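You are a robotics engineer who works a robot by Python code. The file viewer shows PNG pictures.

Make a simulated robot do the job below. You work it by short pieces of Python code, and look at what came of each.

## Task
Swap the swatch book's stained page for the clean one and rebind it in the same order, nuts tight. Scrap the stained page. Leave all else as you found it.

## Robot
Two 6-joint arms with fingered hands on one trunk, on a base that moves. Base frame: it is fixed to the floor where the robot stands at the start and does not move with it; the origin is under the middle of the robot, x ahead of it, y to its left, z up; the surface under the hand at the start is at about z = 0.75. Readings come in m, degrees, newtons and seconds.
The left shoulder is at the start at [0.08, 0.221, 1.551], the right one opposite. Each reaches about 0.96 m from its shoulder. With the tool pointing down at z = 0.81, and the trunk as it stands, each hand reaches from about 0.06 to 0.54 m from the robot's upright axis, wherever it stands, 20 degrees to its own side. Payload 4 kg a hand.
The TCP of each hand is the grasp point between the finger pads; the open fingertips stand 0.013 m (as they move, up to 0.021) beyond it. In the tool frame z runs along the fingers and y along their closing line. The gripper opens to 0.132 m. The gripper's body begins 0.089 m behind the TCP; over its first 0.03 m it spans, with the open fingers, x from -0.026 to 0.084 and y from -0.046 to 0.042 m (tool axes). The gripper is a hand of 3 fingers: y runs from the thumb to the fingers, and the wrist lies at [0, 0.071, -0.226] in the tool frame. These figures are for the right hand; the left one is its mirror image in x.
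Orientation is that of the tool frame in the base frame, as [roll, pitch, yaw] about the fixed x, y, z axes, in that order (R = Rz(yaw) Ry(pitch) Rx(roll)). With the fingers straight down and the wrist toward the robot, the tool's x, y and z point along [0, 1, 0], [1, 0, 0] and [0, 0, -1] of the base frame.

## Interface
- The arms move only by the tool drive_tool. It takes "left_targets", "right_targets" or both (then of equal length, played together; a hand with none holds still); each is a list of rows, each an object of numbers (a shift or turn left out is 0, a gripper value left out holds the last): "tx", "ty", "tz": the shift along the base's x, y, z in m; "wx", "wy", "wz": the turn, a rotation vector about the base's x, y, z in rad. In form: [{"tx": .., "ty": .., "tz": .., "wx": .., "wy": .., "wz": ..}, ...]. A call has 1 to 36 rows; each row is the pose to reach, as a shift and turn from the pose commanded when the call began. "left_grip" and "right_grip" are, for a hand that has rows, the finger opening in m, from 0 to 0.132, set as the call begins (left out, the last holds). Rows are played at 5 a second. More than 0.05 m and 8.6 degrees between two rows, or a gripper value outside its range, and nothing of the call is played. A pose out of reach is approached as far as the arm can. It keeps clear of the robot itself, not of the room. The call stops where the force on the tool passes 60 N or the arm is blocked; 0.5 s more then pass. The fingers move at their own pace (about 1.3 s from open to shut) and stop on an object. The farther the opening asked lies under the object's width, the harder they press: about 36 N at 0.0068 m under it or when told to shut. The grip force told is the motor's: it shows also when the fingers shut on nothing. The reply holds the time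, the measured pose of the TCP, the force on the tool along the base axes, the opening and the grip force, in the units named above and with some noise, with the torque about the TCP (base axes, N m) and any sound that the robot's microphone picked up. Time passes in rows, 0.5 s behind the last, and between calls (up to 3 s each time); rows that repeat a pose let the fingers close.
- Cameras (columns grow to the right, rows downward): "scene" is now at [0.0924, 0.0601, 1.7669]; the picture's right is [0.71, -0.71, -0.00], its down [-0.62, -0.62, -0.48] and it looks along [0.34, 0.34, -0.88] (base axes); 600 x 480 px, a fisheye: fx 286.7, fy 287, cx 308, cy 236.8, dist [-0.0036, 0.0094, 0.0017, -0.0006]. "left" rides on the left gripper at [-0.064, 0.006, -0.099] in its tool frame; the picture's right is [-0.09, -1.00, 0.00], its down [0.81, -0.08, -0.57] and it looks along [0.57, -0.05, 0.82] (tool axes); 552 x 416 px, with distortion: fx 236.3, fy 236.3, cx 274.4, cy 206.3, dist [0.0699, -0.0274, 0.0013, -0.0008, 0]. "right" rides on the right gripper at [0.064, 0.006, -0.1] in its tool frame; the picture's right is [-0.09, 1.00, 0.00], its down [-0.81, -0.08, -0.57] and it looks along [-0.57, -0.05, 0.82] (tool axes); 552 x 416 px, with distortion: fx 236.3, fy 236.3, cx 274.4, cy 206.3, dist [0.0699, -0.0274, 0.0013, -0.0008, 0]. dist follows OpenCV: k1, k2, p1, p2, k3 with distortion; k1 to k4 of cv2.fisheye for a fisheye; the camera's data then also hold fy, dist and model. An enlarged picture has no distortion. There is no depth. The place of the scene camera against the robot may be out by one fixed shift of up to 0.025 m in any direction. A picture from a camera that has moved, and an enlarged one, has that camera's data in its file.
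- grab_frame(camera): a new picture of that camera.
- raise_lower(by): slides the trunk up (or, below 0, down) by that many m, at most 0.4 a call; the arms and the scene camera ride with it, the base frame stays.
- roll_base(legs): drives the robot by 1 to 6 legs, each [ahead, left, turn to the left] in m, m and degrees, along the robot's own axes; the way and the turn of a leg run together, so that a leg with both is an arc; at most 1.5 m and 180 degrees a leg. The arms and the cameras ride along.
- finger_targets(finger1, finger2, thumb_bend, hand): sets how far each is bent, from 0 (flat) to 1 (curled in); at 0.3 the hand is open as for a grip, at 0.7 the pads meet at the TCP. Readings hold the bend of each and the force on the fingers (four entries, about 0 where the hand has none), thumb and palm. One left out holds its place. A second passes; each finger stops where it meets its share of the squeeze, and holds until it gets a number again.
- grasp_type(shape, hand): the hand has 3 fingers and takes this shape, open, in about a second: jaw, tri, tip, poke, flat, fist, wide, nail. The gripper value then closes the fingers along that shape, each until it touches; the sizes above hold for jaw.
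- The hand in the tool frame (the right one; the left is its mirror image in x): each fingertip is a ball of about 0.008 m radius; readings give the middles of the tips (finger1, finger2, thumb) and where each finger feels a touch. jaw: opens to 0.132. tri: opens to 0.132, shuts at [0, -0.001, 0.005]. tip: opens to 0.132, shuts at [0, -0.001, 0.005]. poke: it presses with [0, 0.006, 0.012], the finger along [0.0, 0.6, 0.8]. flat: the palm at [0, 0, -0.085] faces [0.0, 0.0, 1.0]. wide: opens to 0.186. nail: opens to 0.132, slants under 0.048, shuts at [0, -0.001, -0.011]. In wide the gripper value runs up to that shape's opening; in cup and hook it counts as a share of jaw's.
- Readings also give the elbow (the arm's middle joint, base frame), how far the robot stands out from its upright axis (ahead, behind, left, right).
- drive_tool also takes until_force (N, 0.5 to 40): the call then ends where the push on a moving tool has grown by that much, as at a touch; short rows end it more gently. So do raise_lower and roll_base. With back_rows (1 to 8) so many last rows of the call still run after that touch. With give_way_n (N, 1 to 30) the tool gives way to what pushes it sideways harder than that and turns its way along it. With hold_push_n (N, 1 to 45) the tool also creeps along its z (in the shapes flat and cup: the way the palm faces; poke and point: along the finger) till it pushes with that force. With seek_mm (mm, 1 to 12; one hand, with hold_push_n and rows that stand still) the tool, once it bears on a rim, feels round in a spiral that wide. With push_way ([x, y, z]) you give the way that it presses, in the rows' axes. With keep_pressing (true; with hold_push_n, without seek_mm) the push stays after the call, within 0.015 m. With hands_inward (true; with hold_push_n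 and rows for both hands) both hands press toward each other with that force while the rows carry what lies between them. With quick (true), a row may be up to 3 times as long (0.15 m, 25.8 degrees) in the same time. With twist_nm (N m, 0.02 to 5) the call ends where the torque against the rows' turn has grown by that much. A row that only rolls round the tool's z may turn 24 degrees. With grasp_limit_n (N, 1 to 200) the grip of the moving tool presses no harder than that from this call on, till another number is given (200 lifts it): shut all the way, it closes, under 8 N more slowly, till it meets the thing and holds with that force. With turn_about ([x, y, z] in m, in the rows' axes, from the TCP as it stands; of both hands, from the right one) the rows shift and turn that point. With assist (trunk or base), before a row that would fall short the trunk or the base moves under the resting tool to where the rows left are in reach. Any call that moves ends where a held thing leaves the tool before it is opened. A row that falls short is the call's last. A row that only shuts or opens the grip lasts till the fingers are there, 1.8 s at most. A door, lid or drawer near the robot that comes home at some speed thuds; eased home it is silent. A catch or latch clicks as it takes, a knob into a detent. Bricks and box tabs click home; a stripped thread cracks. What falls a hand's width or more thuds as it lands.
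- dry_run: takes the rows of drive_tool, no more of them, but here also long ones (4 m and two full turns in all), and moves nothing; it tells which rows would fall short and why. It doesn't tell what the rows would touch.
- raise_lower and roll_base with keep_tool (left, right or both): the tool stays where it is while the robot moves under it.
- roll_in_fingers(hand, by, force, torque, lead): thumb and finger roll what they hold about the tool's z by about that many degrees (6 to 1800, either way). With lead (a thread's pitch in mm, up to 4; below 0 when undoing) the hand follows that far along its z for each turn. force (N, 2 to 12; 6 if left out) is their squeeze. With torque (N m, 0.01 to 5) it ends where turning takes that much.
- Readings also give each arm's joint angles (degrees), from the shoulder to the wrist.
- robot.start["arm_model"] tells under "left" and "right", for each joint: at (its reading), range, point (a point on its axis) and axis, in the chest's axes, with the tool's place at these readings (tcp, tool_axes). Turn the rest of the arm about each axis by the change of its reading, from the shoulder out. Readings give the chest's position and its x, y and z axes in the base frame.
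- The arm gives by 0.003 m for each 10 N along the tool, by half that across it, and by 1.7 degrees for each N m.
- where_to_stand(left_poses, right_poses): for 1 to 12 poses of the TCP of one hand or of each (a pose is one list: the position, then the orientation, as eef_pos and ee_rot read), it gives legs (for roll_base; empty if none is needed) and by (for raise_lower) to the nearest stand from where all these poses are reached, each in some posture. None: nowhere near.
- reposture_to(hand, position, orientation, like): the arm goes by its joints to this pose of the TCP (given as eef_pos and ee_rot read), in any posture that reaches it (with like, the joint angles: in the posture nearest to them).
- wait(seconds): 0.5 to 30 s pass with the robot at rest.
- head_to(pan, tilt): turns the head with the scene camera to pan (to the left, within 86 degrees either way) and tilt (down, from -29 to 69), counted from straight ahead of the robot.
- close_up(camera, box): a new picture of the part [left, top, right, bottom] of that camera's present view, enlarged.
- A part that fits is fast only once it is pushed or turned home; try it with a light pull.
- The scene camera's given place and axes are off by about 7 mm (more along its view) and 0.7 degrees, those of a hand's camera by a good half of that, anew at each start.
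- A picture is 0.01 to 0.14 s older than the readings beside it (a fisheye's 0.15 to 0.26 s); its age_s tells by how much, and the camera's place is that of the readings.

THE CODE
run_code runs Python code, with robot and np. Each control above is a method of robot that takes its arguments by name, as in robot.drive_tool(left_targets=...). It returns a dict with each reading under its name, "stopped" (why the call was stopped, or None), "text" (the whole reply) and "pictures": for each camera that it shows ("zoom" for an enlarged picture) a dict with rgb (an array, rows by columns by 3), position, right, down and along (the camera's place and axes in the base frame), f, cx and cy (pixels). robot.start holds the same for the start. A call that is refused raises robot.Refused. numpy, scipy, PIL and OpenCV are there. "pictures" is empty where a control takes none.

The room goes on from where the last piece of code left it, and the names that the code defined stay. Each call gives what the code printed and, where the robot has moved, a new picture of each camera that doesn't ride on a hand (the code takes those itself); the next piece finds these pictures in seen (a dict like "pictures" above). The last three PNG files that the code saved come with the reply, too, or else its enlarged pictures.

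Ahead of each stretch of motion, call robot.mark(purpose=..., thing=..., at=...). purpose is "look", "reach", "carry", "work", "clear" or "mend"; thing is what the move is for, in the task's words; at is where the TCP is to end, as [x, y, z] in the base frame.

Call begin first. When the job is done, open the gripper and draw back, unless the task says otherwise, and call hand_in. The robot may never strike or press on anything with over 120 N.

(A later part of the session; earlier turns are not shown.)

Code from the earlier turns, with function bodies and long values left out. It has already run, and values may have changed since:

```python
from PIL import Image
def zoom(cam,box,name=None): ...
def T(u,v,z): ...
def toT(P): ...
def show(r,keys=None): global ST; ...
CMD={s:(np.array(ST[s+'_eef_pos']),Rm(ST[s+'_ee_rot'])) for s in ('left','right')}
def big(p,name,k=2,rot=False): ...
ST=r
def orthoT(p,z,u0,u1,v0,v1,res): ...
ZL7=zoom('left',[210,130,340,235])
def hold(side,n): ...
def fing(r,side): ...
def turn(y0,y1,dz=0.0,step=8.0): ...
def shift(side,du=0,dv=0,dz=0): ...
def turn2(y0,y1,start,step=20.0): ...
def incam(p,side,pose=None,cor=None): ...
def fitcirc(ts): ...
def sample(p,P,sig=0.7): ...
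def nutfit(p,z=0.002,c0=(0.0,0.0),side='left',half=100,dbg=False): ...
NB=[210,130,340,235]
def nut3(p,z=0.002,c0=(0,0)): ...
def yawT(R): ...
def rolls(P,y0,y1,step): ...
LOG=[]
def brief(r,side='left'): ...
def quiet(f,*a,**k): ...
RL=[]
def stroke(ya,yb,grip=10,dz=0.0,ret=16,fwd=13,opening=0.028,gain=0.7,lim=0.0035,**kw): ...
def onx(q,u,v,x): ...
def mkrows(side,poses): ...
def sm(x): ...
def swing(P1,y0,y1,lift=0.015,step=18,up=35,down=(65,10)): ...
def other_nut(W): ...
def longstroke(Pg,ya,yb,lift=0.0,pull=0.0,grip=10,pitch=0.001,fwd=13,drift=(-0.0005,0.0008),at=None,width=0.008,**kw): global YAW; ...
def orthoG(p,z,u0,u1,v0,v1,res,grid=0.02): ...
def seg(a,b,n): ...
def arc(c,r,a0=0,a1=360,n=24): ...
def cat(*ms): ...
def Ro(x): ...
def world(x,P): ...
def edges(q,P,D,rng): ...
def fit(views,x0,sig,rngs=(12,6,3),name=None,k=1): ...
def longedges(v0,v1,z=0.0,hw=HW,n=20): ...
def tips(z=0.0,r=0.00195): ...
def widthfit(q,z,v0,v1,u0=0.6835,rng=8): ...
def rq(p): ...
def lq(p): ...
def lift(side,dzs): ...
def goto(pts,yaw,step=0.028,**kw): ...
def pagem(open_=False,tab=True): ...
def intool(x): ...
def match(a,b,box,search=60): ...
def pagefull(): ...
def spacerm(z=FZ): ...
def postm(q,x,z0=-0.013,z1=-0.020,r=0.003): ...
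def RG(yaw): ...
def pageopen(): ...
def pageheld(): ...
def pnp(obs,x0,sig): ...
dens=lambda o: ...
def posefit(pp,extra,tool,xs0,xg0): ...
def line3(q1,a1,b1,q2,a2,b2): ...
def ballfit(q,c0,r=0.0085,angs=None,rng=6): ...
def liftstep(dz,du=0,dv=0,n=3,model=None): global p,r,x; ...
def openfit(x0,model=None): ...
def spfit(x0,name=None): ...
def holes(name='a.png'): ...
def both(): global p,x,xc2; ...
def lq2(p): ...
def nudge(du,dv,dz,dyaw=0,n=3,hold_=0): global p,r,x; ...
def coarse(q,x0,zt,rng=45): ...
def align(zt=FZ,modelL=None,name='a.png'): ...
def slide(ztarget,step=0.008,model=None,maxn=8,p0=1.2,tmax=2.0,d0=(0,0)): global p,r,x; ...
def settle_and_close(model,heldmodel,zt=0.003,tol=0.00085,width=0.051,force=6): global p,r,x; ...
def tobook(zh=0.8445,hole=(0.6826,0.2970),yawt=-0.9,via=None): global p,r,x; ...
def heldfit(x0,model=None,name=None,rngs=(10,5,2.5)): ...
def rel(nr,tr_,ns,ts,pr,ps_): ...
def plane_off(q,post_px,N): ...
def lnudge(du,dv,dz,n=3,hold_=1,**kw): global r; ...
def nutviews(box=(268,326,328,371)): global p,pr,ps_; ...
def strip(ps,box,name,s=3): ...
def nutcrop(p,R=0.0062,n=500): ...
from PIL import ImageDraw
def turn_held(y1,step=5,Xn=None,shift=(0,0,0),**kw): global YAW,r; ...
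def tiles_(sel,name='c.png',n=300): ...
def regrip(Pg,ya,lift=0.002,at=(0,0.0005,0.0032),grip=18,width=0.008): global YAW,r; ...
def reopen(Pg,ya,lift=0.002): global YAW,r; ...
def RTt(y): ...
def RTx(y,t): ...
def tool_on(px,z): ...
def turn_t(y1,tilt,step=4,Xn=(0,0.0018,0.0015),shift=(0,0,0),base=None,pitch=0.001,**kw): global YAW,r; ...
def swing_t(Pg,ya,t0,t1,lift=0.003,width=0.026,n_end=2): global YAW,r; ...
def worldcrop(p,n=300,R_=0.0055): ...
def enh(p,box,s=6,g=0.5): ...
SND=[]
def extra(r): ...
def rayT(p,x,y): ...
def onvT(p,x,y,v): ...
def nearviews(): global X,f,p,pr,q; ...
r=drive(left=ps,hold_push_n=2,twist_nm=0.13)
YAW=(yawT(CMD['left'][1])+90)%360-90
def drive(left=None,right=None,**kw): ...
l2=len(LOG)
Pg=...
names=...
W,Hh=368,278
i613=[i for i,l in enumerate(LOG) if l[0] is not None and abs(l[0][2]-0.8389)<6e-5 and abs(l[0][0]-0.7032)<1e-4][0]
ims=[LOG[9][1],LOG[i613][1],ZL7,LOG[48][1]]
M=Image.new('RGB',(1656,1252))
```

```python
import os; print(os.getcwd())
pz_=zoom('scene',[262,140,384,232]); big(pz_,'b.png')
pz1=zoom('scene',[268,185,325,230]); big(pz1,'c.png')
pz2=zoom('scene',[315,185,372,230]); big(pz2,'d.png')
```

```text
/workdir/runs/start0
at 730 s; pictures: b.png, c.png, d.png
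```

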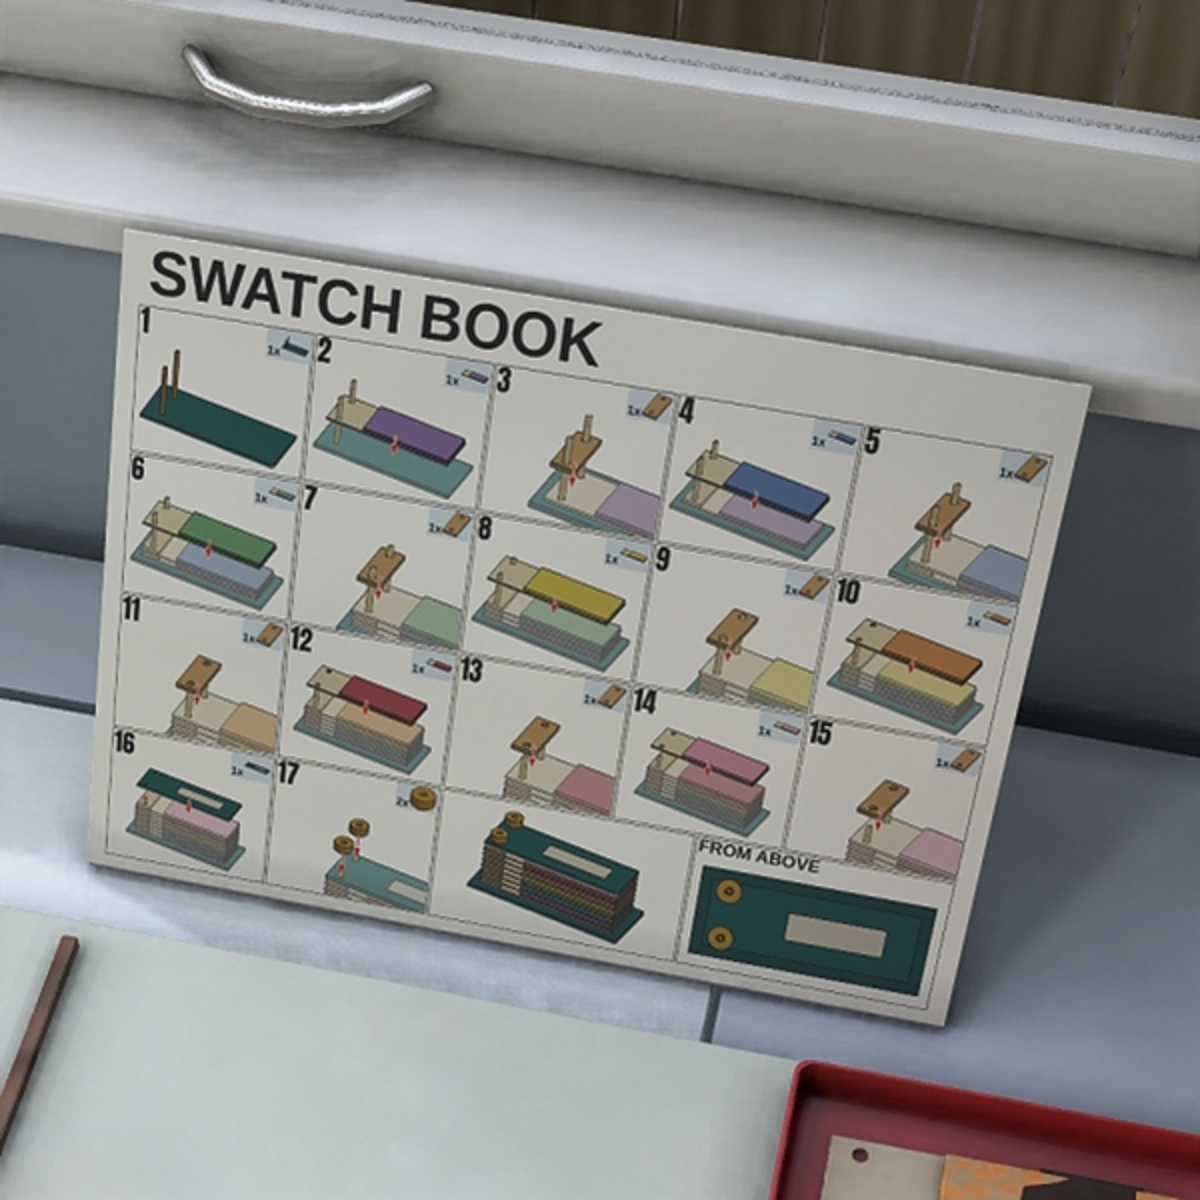

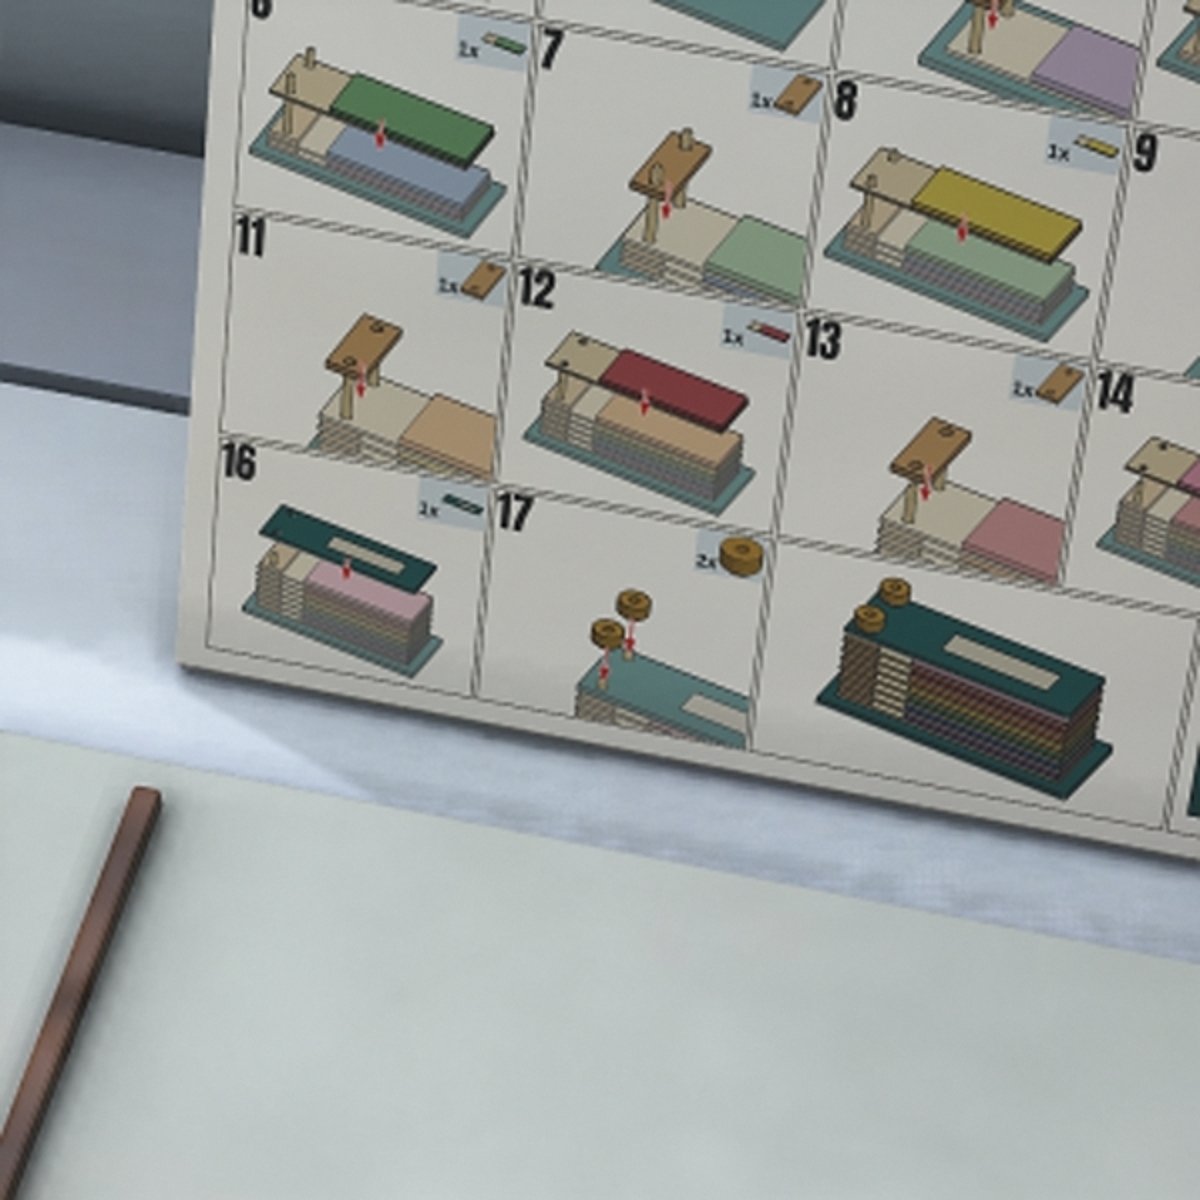

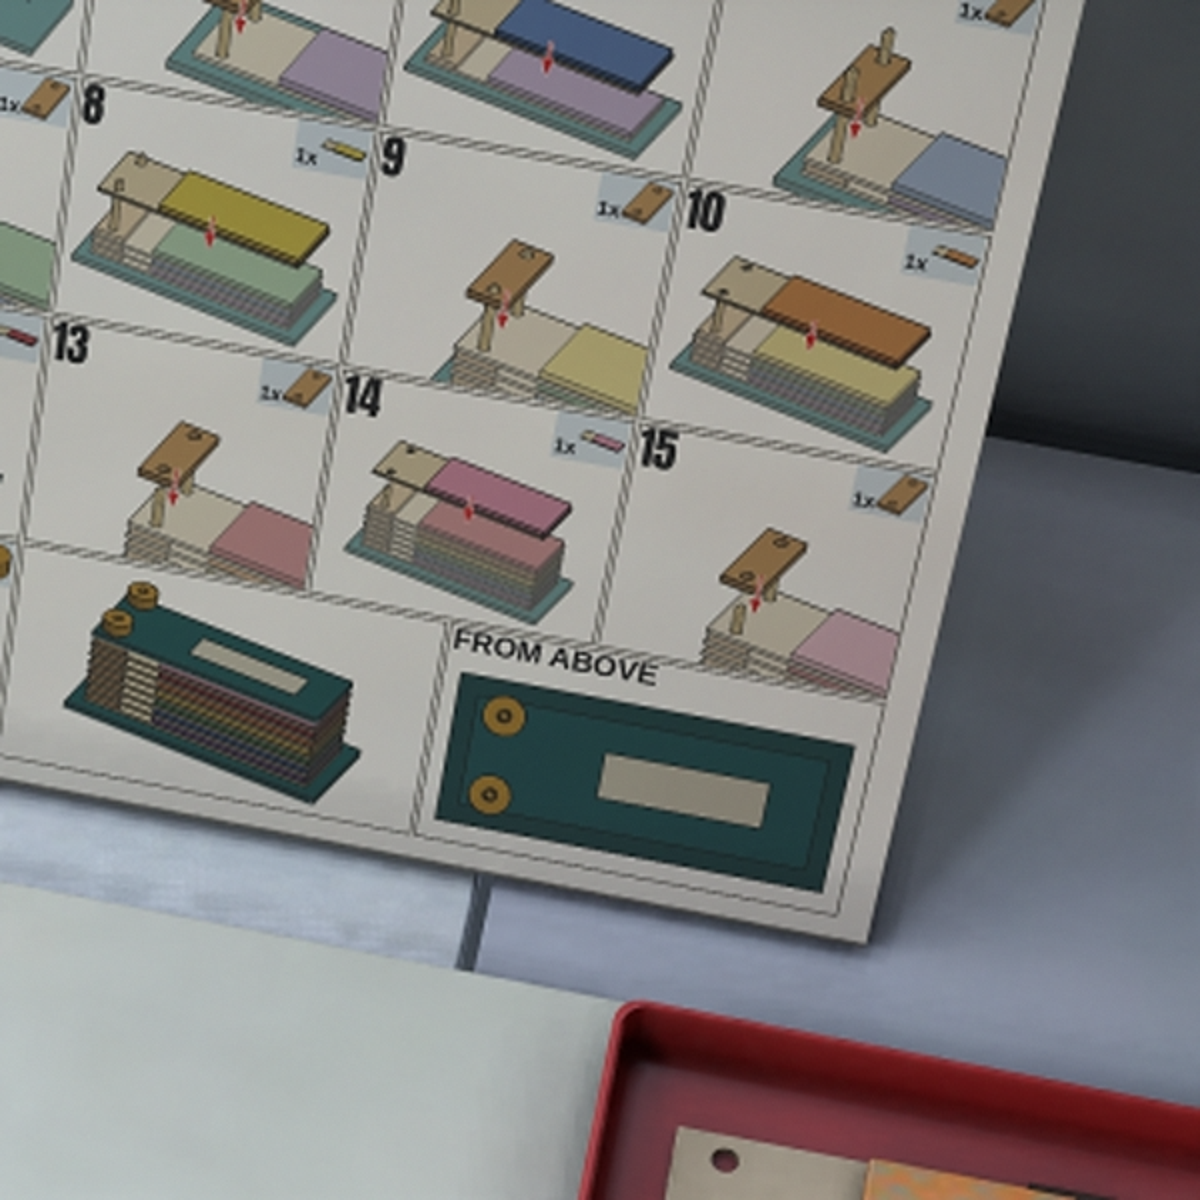

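```python
def closeturn(P,ya,yb,tilt,grip=11,width=0.005,fwd=12,twist=0.11,dz=-0.0006,drift=(0.0006,0.0002),Xn=(0,0.0018,0.002)):
    global r,YAW
    R=RTx(ya,tilt)
    r=quiet(drive,left=[(P,R)]*4,left_grip=width,grasp_limit_n=grip); YAW=ya
    tz=[t[2] if t else 9 for t in r.get('left_touch') or [None]]
    p=zoom('left',NB); X,f=nut3(p); LOG.append((None,p))
    print('  closed: nut',(X*1e3).round(1),'read',toT(r['left_eef_pos']),'F',r['left_wrist_force'],'Mz',r['left_ft_torque'][2],'w',r['left_grip_width'],'gf',r['left_finger_force'],'touch z',tz)
    if r['stopped'] or abs(r['left_ft_torque'][2])>0.09 or max(tz)>0.0095: return False
    Xn=np.array(Xn); AX=P+R@Xn; n=int(np.ceil(abs(yb-ya)/fwd)); s_=np.linspace(0,1,n+1)[1:]; s_=0.6*s_+0.4*sm(s_)
    ps=[(AX+T(drift[0],drift[1],0)*t+[0,0,dz*min(1,(i+1)/2)+0.001*(yb-ya)*t/360]-RTx(ya+(yb-ya)*t,tilt)@Xn,RTx(ya+(yb-ya)*t,tilt)) for i,t in enumerate(s_)]
    r=quiet(drive,left=ps,quick=True,twist_nm=twist); YAW=yb if not r['stopped'] else (yawT(CMD['left'][1])+90)%360-90
    p=zoom('left',NB); LOG.append((None,p))
    print('  turned to %.0f'%YAW,r['stopped'],'read',toT(r['left_eef_pos']),'F',r['left_wrist_force'],'Mz',r['left_ft_torque'][2],'w',r['left_grip_width'],'gf',r['left_finger_force'],'tips',r['left_fingertips'],'touch z',[t[2] if t else None for t in r.get('left_touch') or []],'t',r['t'],SND)
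    return not r['stopped']
robot.mark(purpose="work",thing="screw near nut down",at=[float(x) for x in T(0.6616,0.2976,0.8425)])
ok=closeturn(T(0.6616,0.2976,0.8434),208,-55,-1)
big(LOG[-1][1],'a.png'); big(zoom('right',[278,322,334,362]),'b.png')
```

```text
closed: nut [0.3 2.  1.9] read [0.6629 0.2966 0.8407] F [1.5, -0.9, 0.3] Mz -0.01 w 0.0169 gf 10.7 touch z [0.0038, 0.0026, 0.003]
  turned to -55 None read [0.6645 0.3006 0.8421] F [1.6, -3.1, 0.8] Mz 0.03 w 0.0066 gf 9.9 tips [[-0.0125, 0.0108, 0.0044], [0.0126, 0.0061, 0.0037], [-0.0008, -0.0082, 0.0028]] touch z [0.0051, 0.0028, 0.0016] t 736.2 []
at 736 s; pictures: scene, a.png, b.png
```

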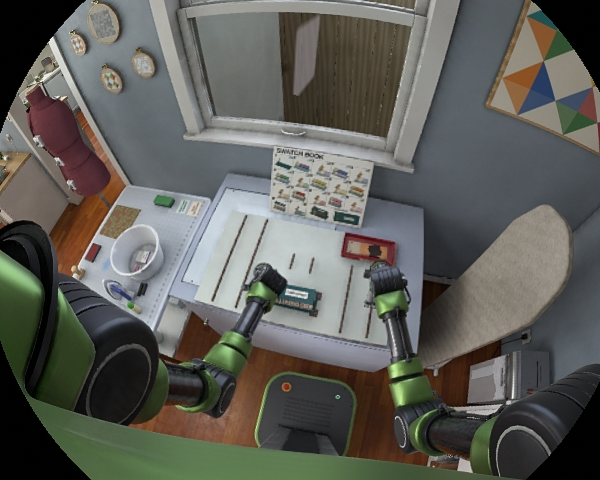

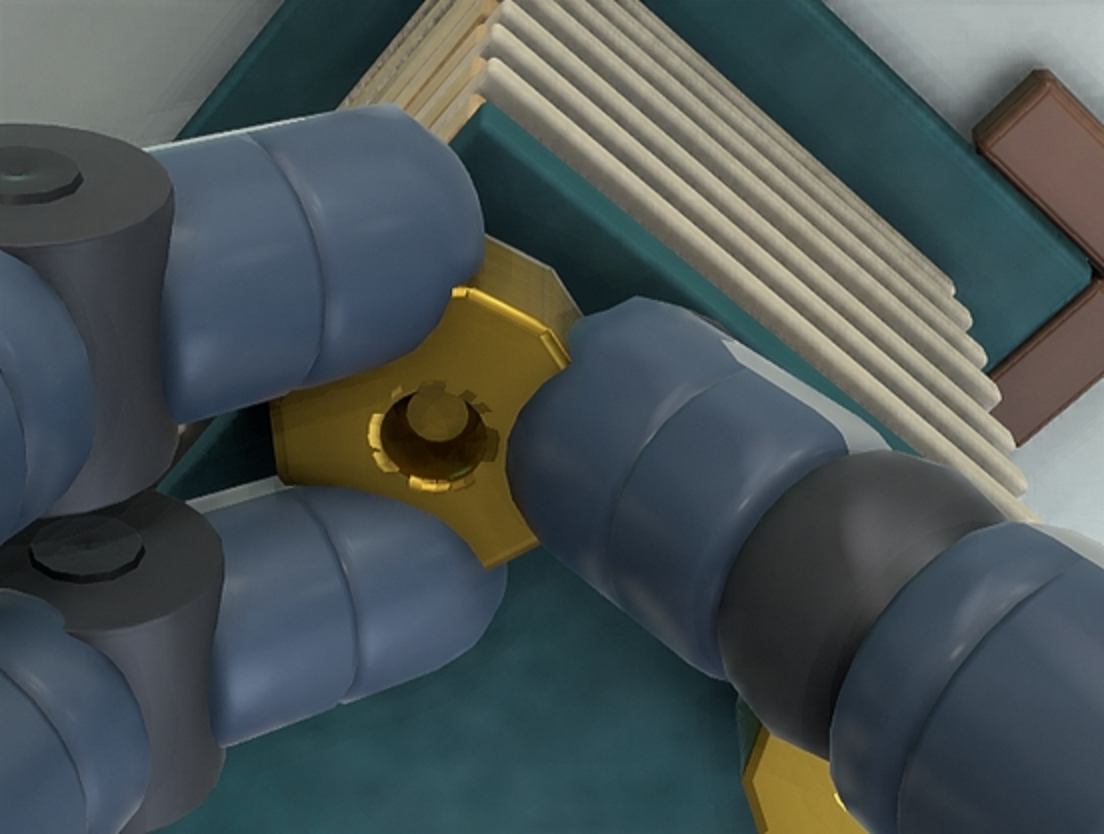

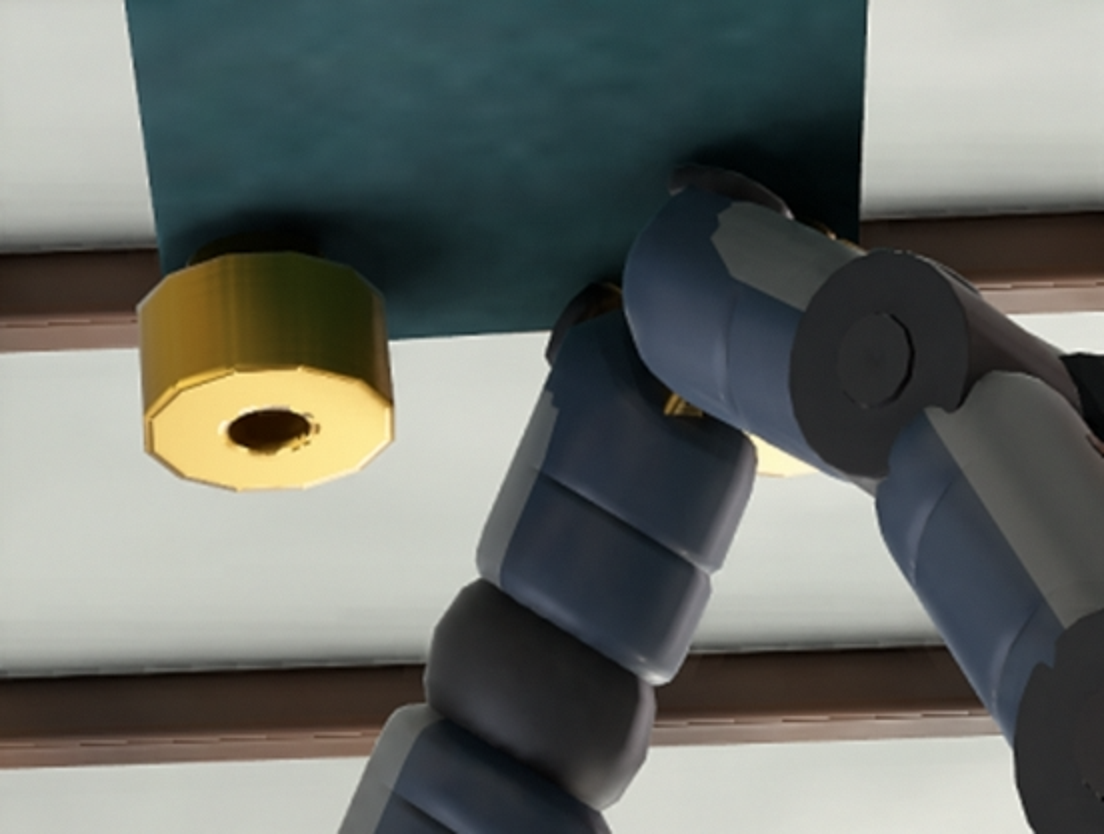

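```python
def nearstroke(Pg,t0,t1=-1,ya=208,yb=-55,lift=0.011,zt=0.0030,**kw):
    X,f=swing_t(Pg,ya,t0,t1,lift=lift,width=0.026)
    if f['mad']>0.06 or np.abs(X[:2]).max()>0.003 or r['stopped']: return None
    P,R=CMD['left']; Fz=(r.get('left_mean force') or r['left_wrist_force'])[2]
    d=(X-[0,0.001,zt])*[0.7,0.7,0.7]
    if Fz>1.5: d[2]=min(d[2],0)
    P=P+R@d
    return P if closeturn(P,ya,yb,t1,**kw) else None
P_=nearstroke(T(0.6614,0.2974,0.8428),-1,grip=10,width=0.0075,drift=(0.0006,-0.0003))
big(LOG[-1][1],'a.png'); big(RL[-1],'b.png'); big(zoom('right',[278,322,334,362]),'c.png')
```

```text
free: nut tool [1.1717 1.1134 3.4718] world [0.6598 0.2979 0.8393] ph 2.3 ph-yaw 4.3 mad 0.019 F [-0.49, -0.03, 3.68] read [0.6616 0.2978 0.8418] None
  closed: nut [0.4 1.5 2.5] read [0.6613 0.2967 0.8418] F [2.0, -0.7, 2.8] Mz 0.06 w 0.0149 gf 10.4 touch z [0.0052, 0.0038, 0.0057]
  turned to -55 None read [0.6633 0.2999 0.8412] F [1.4, -5.2, 0.8] Mz 0.07 w 0.0149 gf 10.2 tips [[-0.0126, 0.0119, 0.0051], [0.0125, 0.0112, 0.004], [0.0, -0.0135, 0.0039]] touch z [0.0047, 0.007, 0.0028] t 746.9 []
at 747 s; pictures: scene, a.png, b.png, c.png
```

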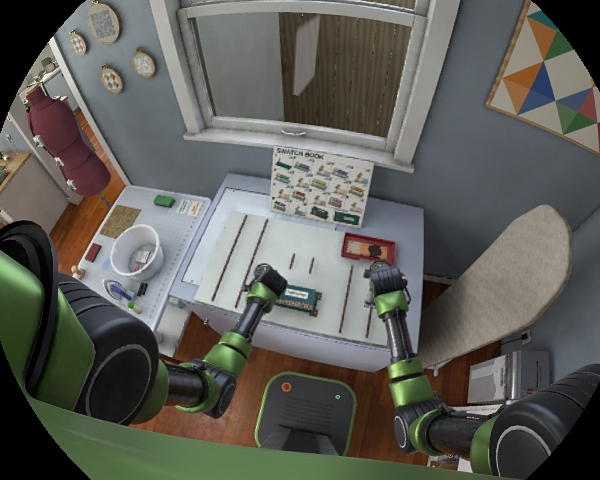

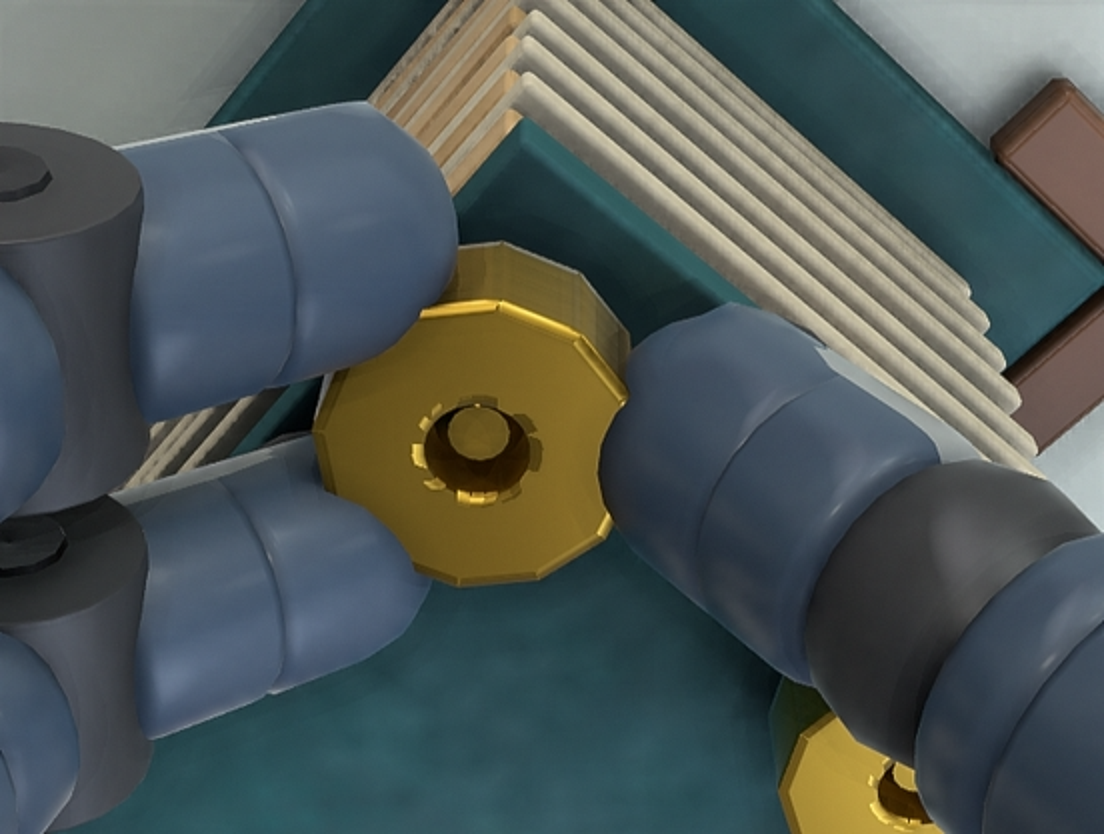

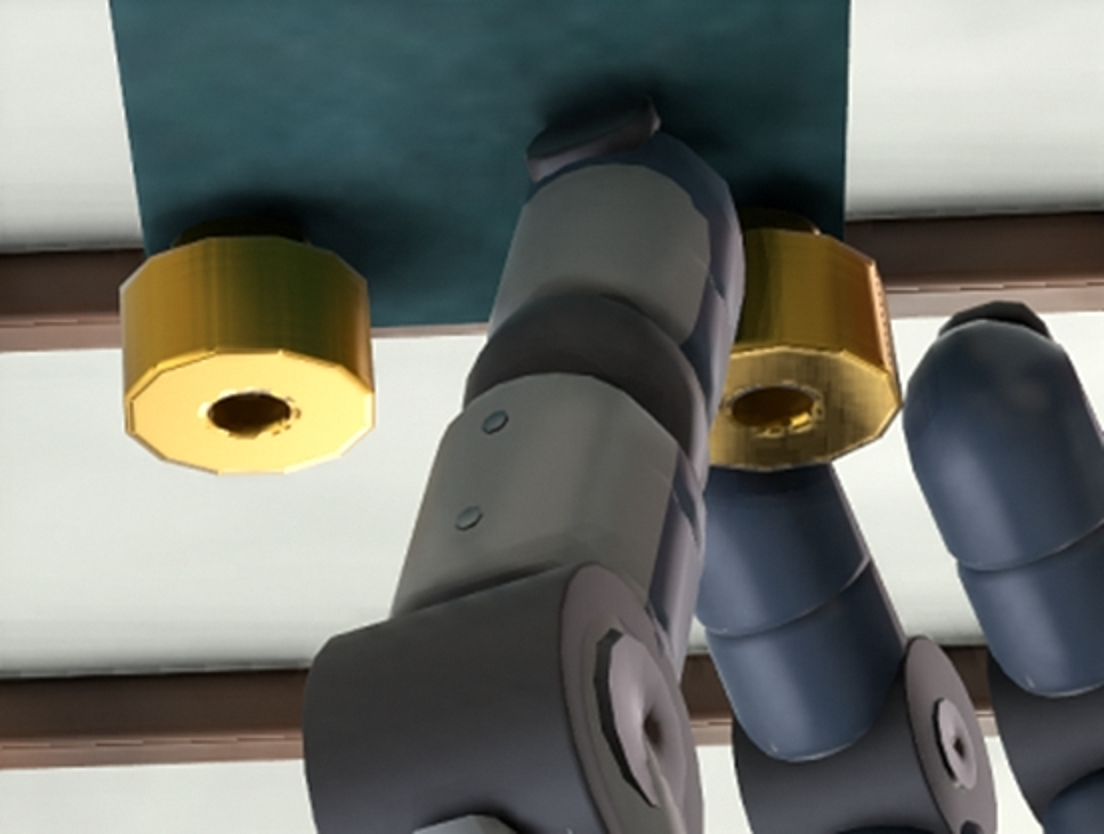

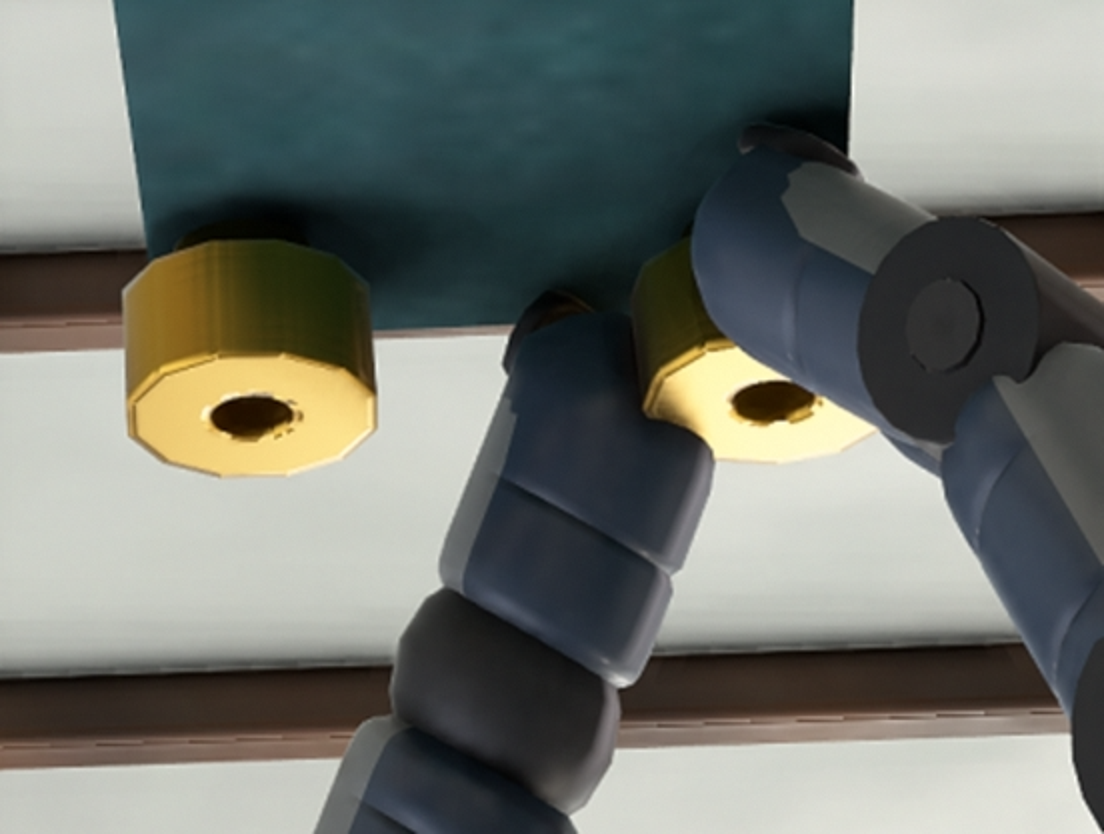

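```python
P_=nearstroke(T(0.6610,0.2972,0.8428),-1,grip=11,width=0.0075,drift=(0.0008,-0.0013),fwd=10,twist=0.12,dz=-0.0008)
big(LOG[-1][1],'a.png'); big(RL[-1],'b.png'); big(zoom('right',[278,322,334,362]),'c.png')
```

```text
free: nut tool [-0.2504  0.4484  4.4694] world [0.661  0.2978 0.8383] ph 27.0 ph-yaw 29.0 mad 0.014 F [-1.03, -0.19, 4.2] read [0.6609 0.2968 0.8428] None
  closed: nut [0.2 1.4 3.2] read [0.6623 0.2967 0.842 ] F [1.1, -1.8, 1.9] Mz 0.05 w 0.015 gf 10.8 touch z [0.0047, 0.0047, 0.0042]
  turned to -55 None read [0.664  0.3002 0.8413] F [3.0, 3.8, 7.6] Mz -0.01 w 0.0085 gf 5.9 tips [[-0.0121, 0.0106, 0.0044], [0.012, 0.0069, 0.0039], [-0.0004, -0.0106, 0.0021]] touch z [] t 759.3 []
at 760 s; pictures: scene, a.png, b.png, c.png
```

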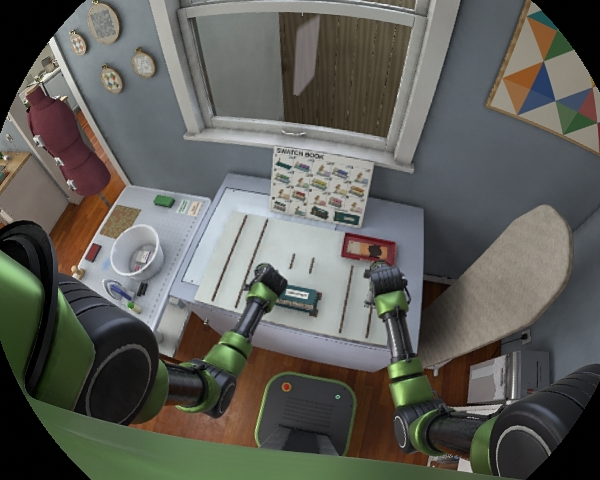

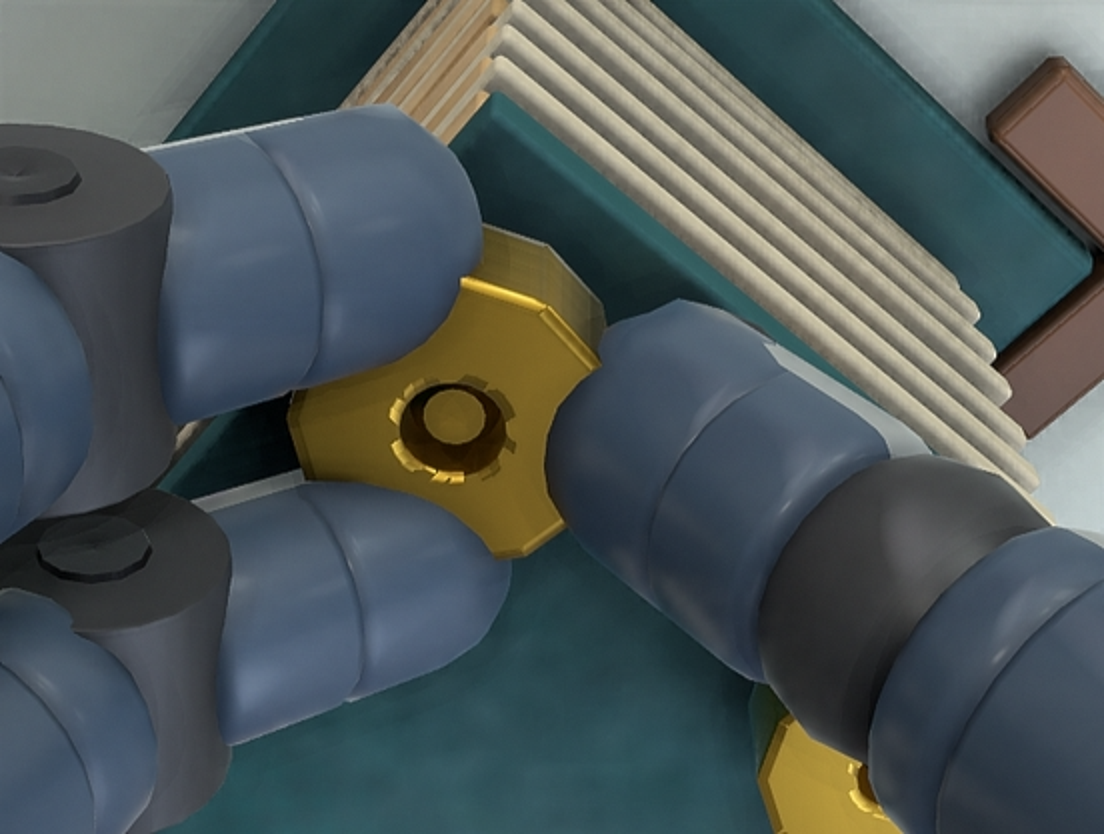

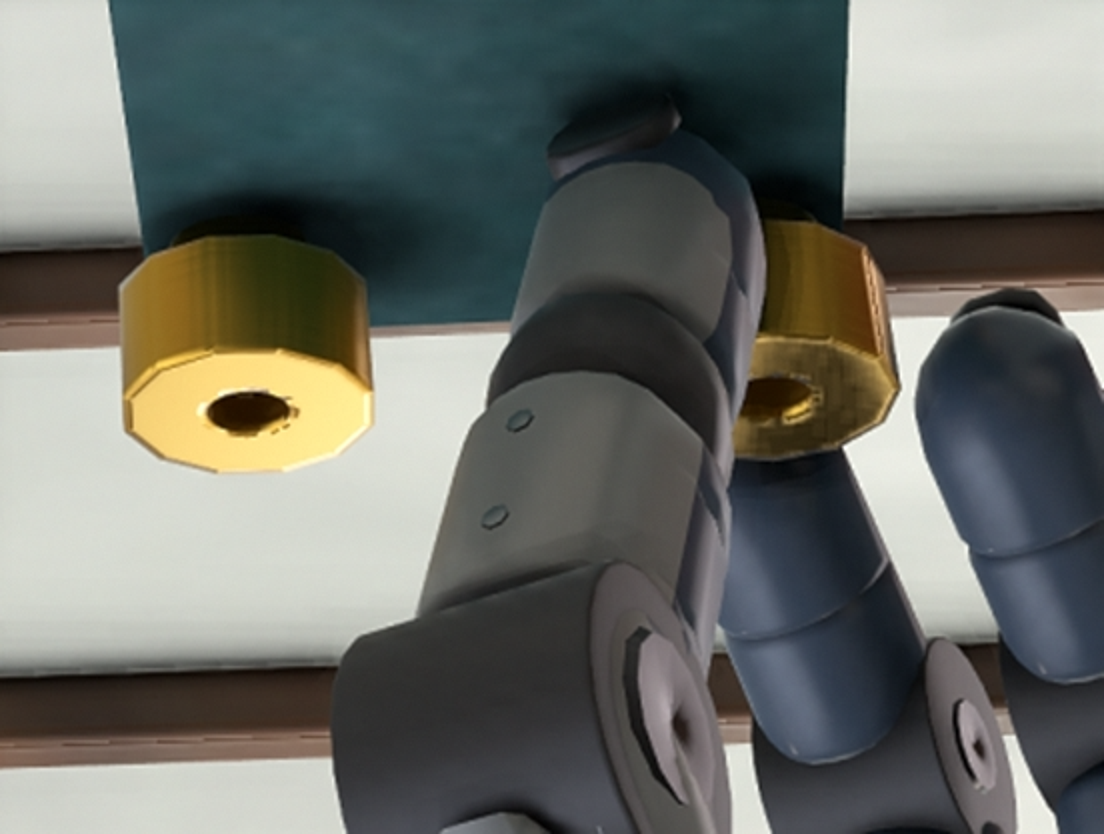

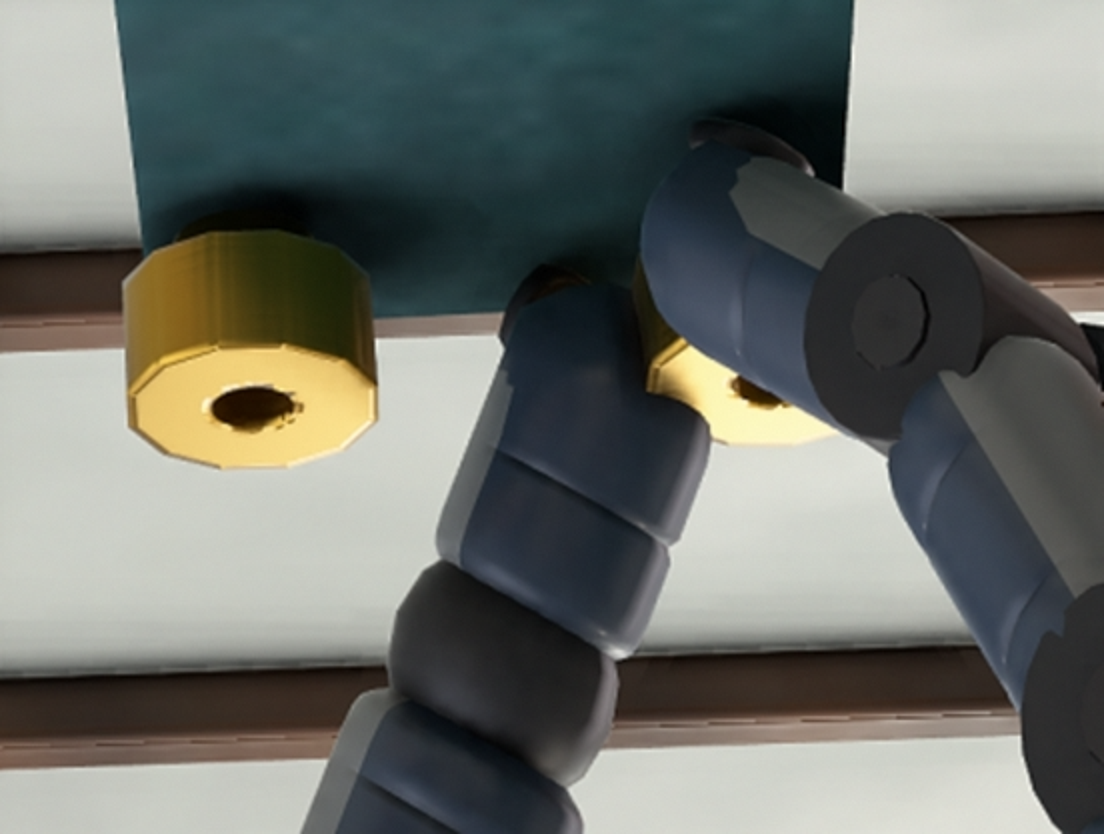

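```python
names=['L0','R0','Z0','Zb','Zc','Zk','Zr','Zk1','Zw1','Zs','L1','R1','Zt','ZL1','ZR1','ZL2','ZR2','ZR3','ZL3','ZL4','L2','ZL5','ZR4','ZL6','ZR5','ZR6','ZL8','ZR7','ZR8','ZR9']
W,Hh=260,220; M=Image.new('RGB',(W*6,Hh*5))
for i,n_ in enumerate(names):
    im=Image.fromarray(globals()[n_]['rgb']); im.thumbnail((W,Hh)); ImageDraw.Draw(im).text((3,3),n_,fill=(255,0,0)); M.paste(im,(W*(i%6),Hh*(i//6)))
M.save('a.png')
```

```text
at 760 s; pictures: a.png
```

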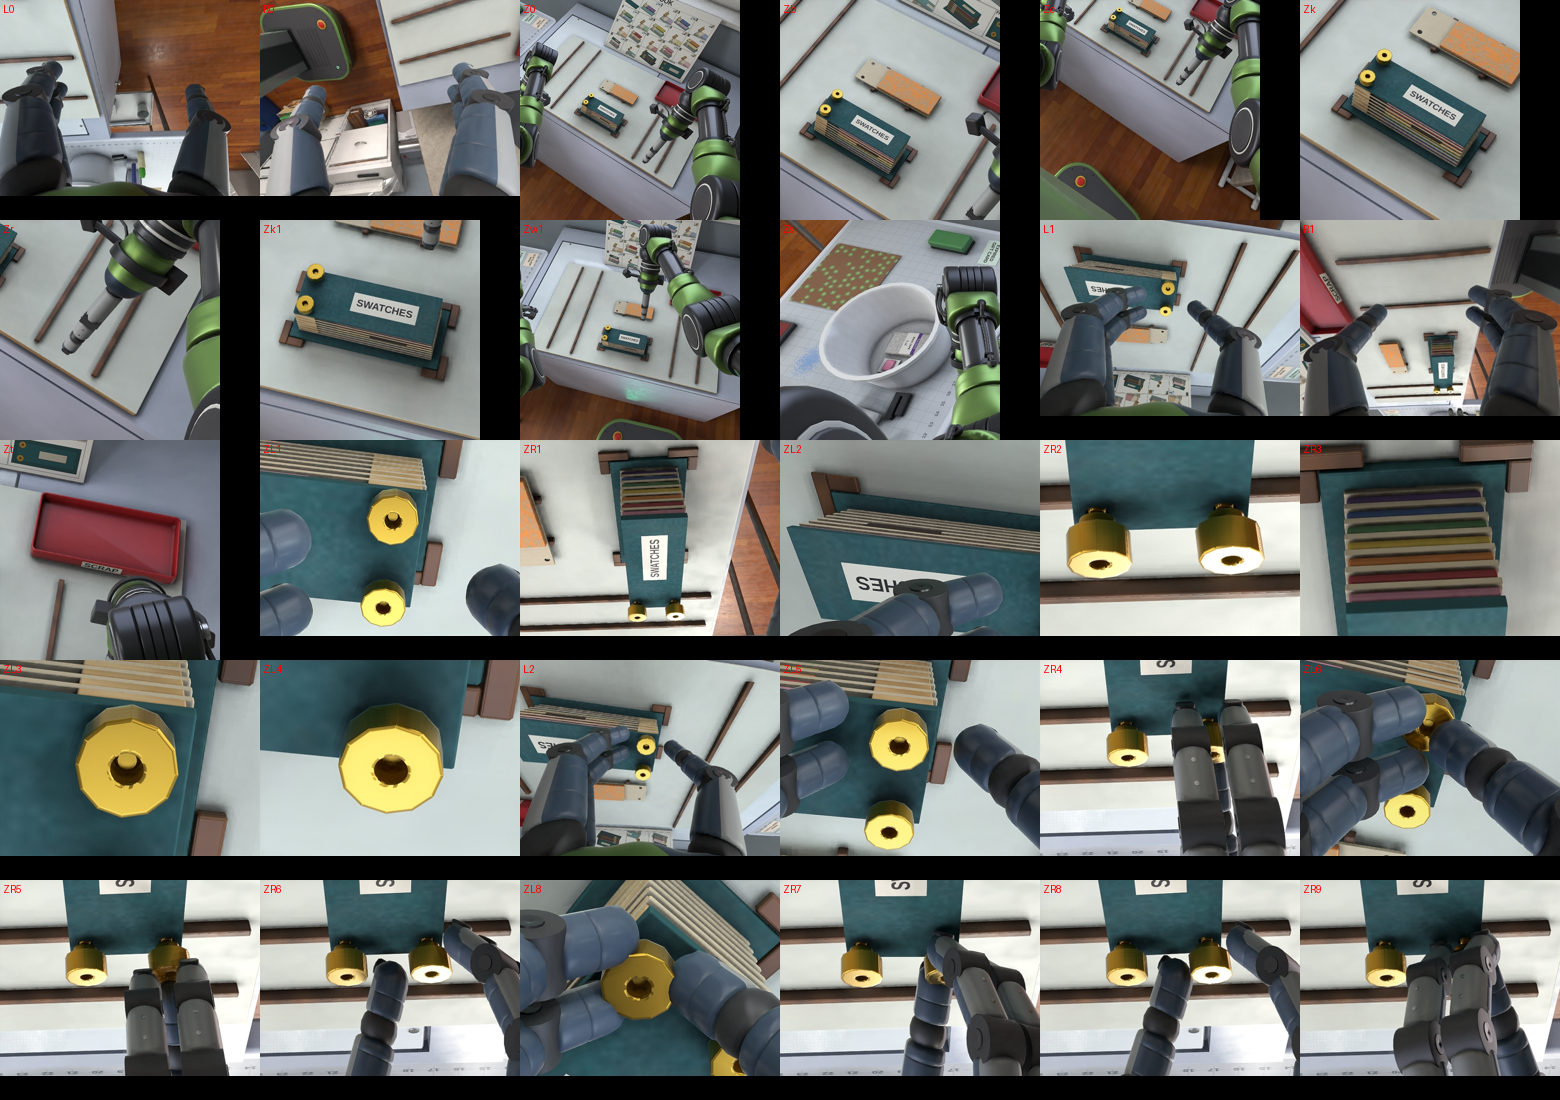

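```python
P_=nearstroke(T(0.6612,0.2972,0.8422),-1,t1=-0.5,grip=11,width=0.007,drift=(0.0008,-0.0006),fwd=12,twist=0.12,dz=-0.0002)
big(LOG[-1][1],'a.png'); big(RL[-1],'b.png')
fr=[l[1] for l in LOG if l[0] is not None][-4:]
Image.fromarray(np.concatenate([worldcrop(p_) for p_ in fr],1)).save('c.png')
```

```text
free: nut tool [-0.3706  0.581   4.6855] world [0.6612 0.2979 0.8375] ph 15.8 ph-yaw 17.8 mad 0.021 F [-0.52, -1.19, 3.97] read [0.6622 0.2976 0.8418] None
  closed: nut [13.4 -0.5  7.4] read [0.661  0.2959 0.8409] F [0.4, -4.3, -0.2] Mz 0.02 w 0.0084 gf 9.1 touch z [0.0033, 0.0028, 0.0015]
  turned to -55 None read [0.6651 0.2989 0.8431] F [2.8, -2.0, 9.9] Mz 0.1 w 0.0078 gf 7.4 tips [[-0.0117, 0.0148, 0.0063], [0.0121, 0.0111, 0.0062], [-0.0004, -0.0146, 0.0039]] touch z [] t 772.2 []
at 772 s; pictures: scene, a.png, b.png, c.png
```

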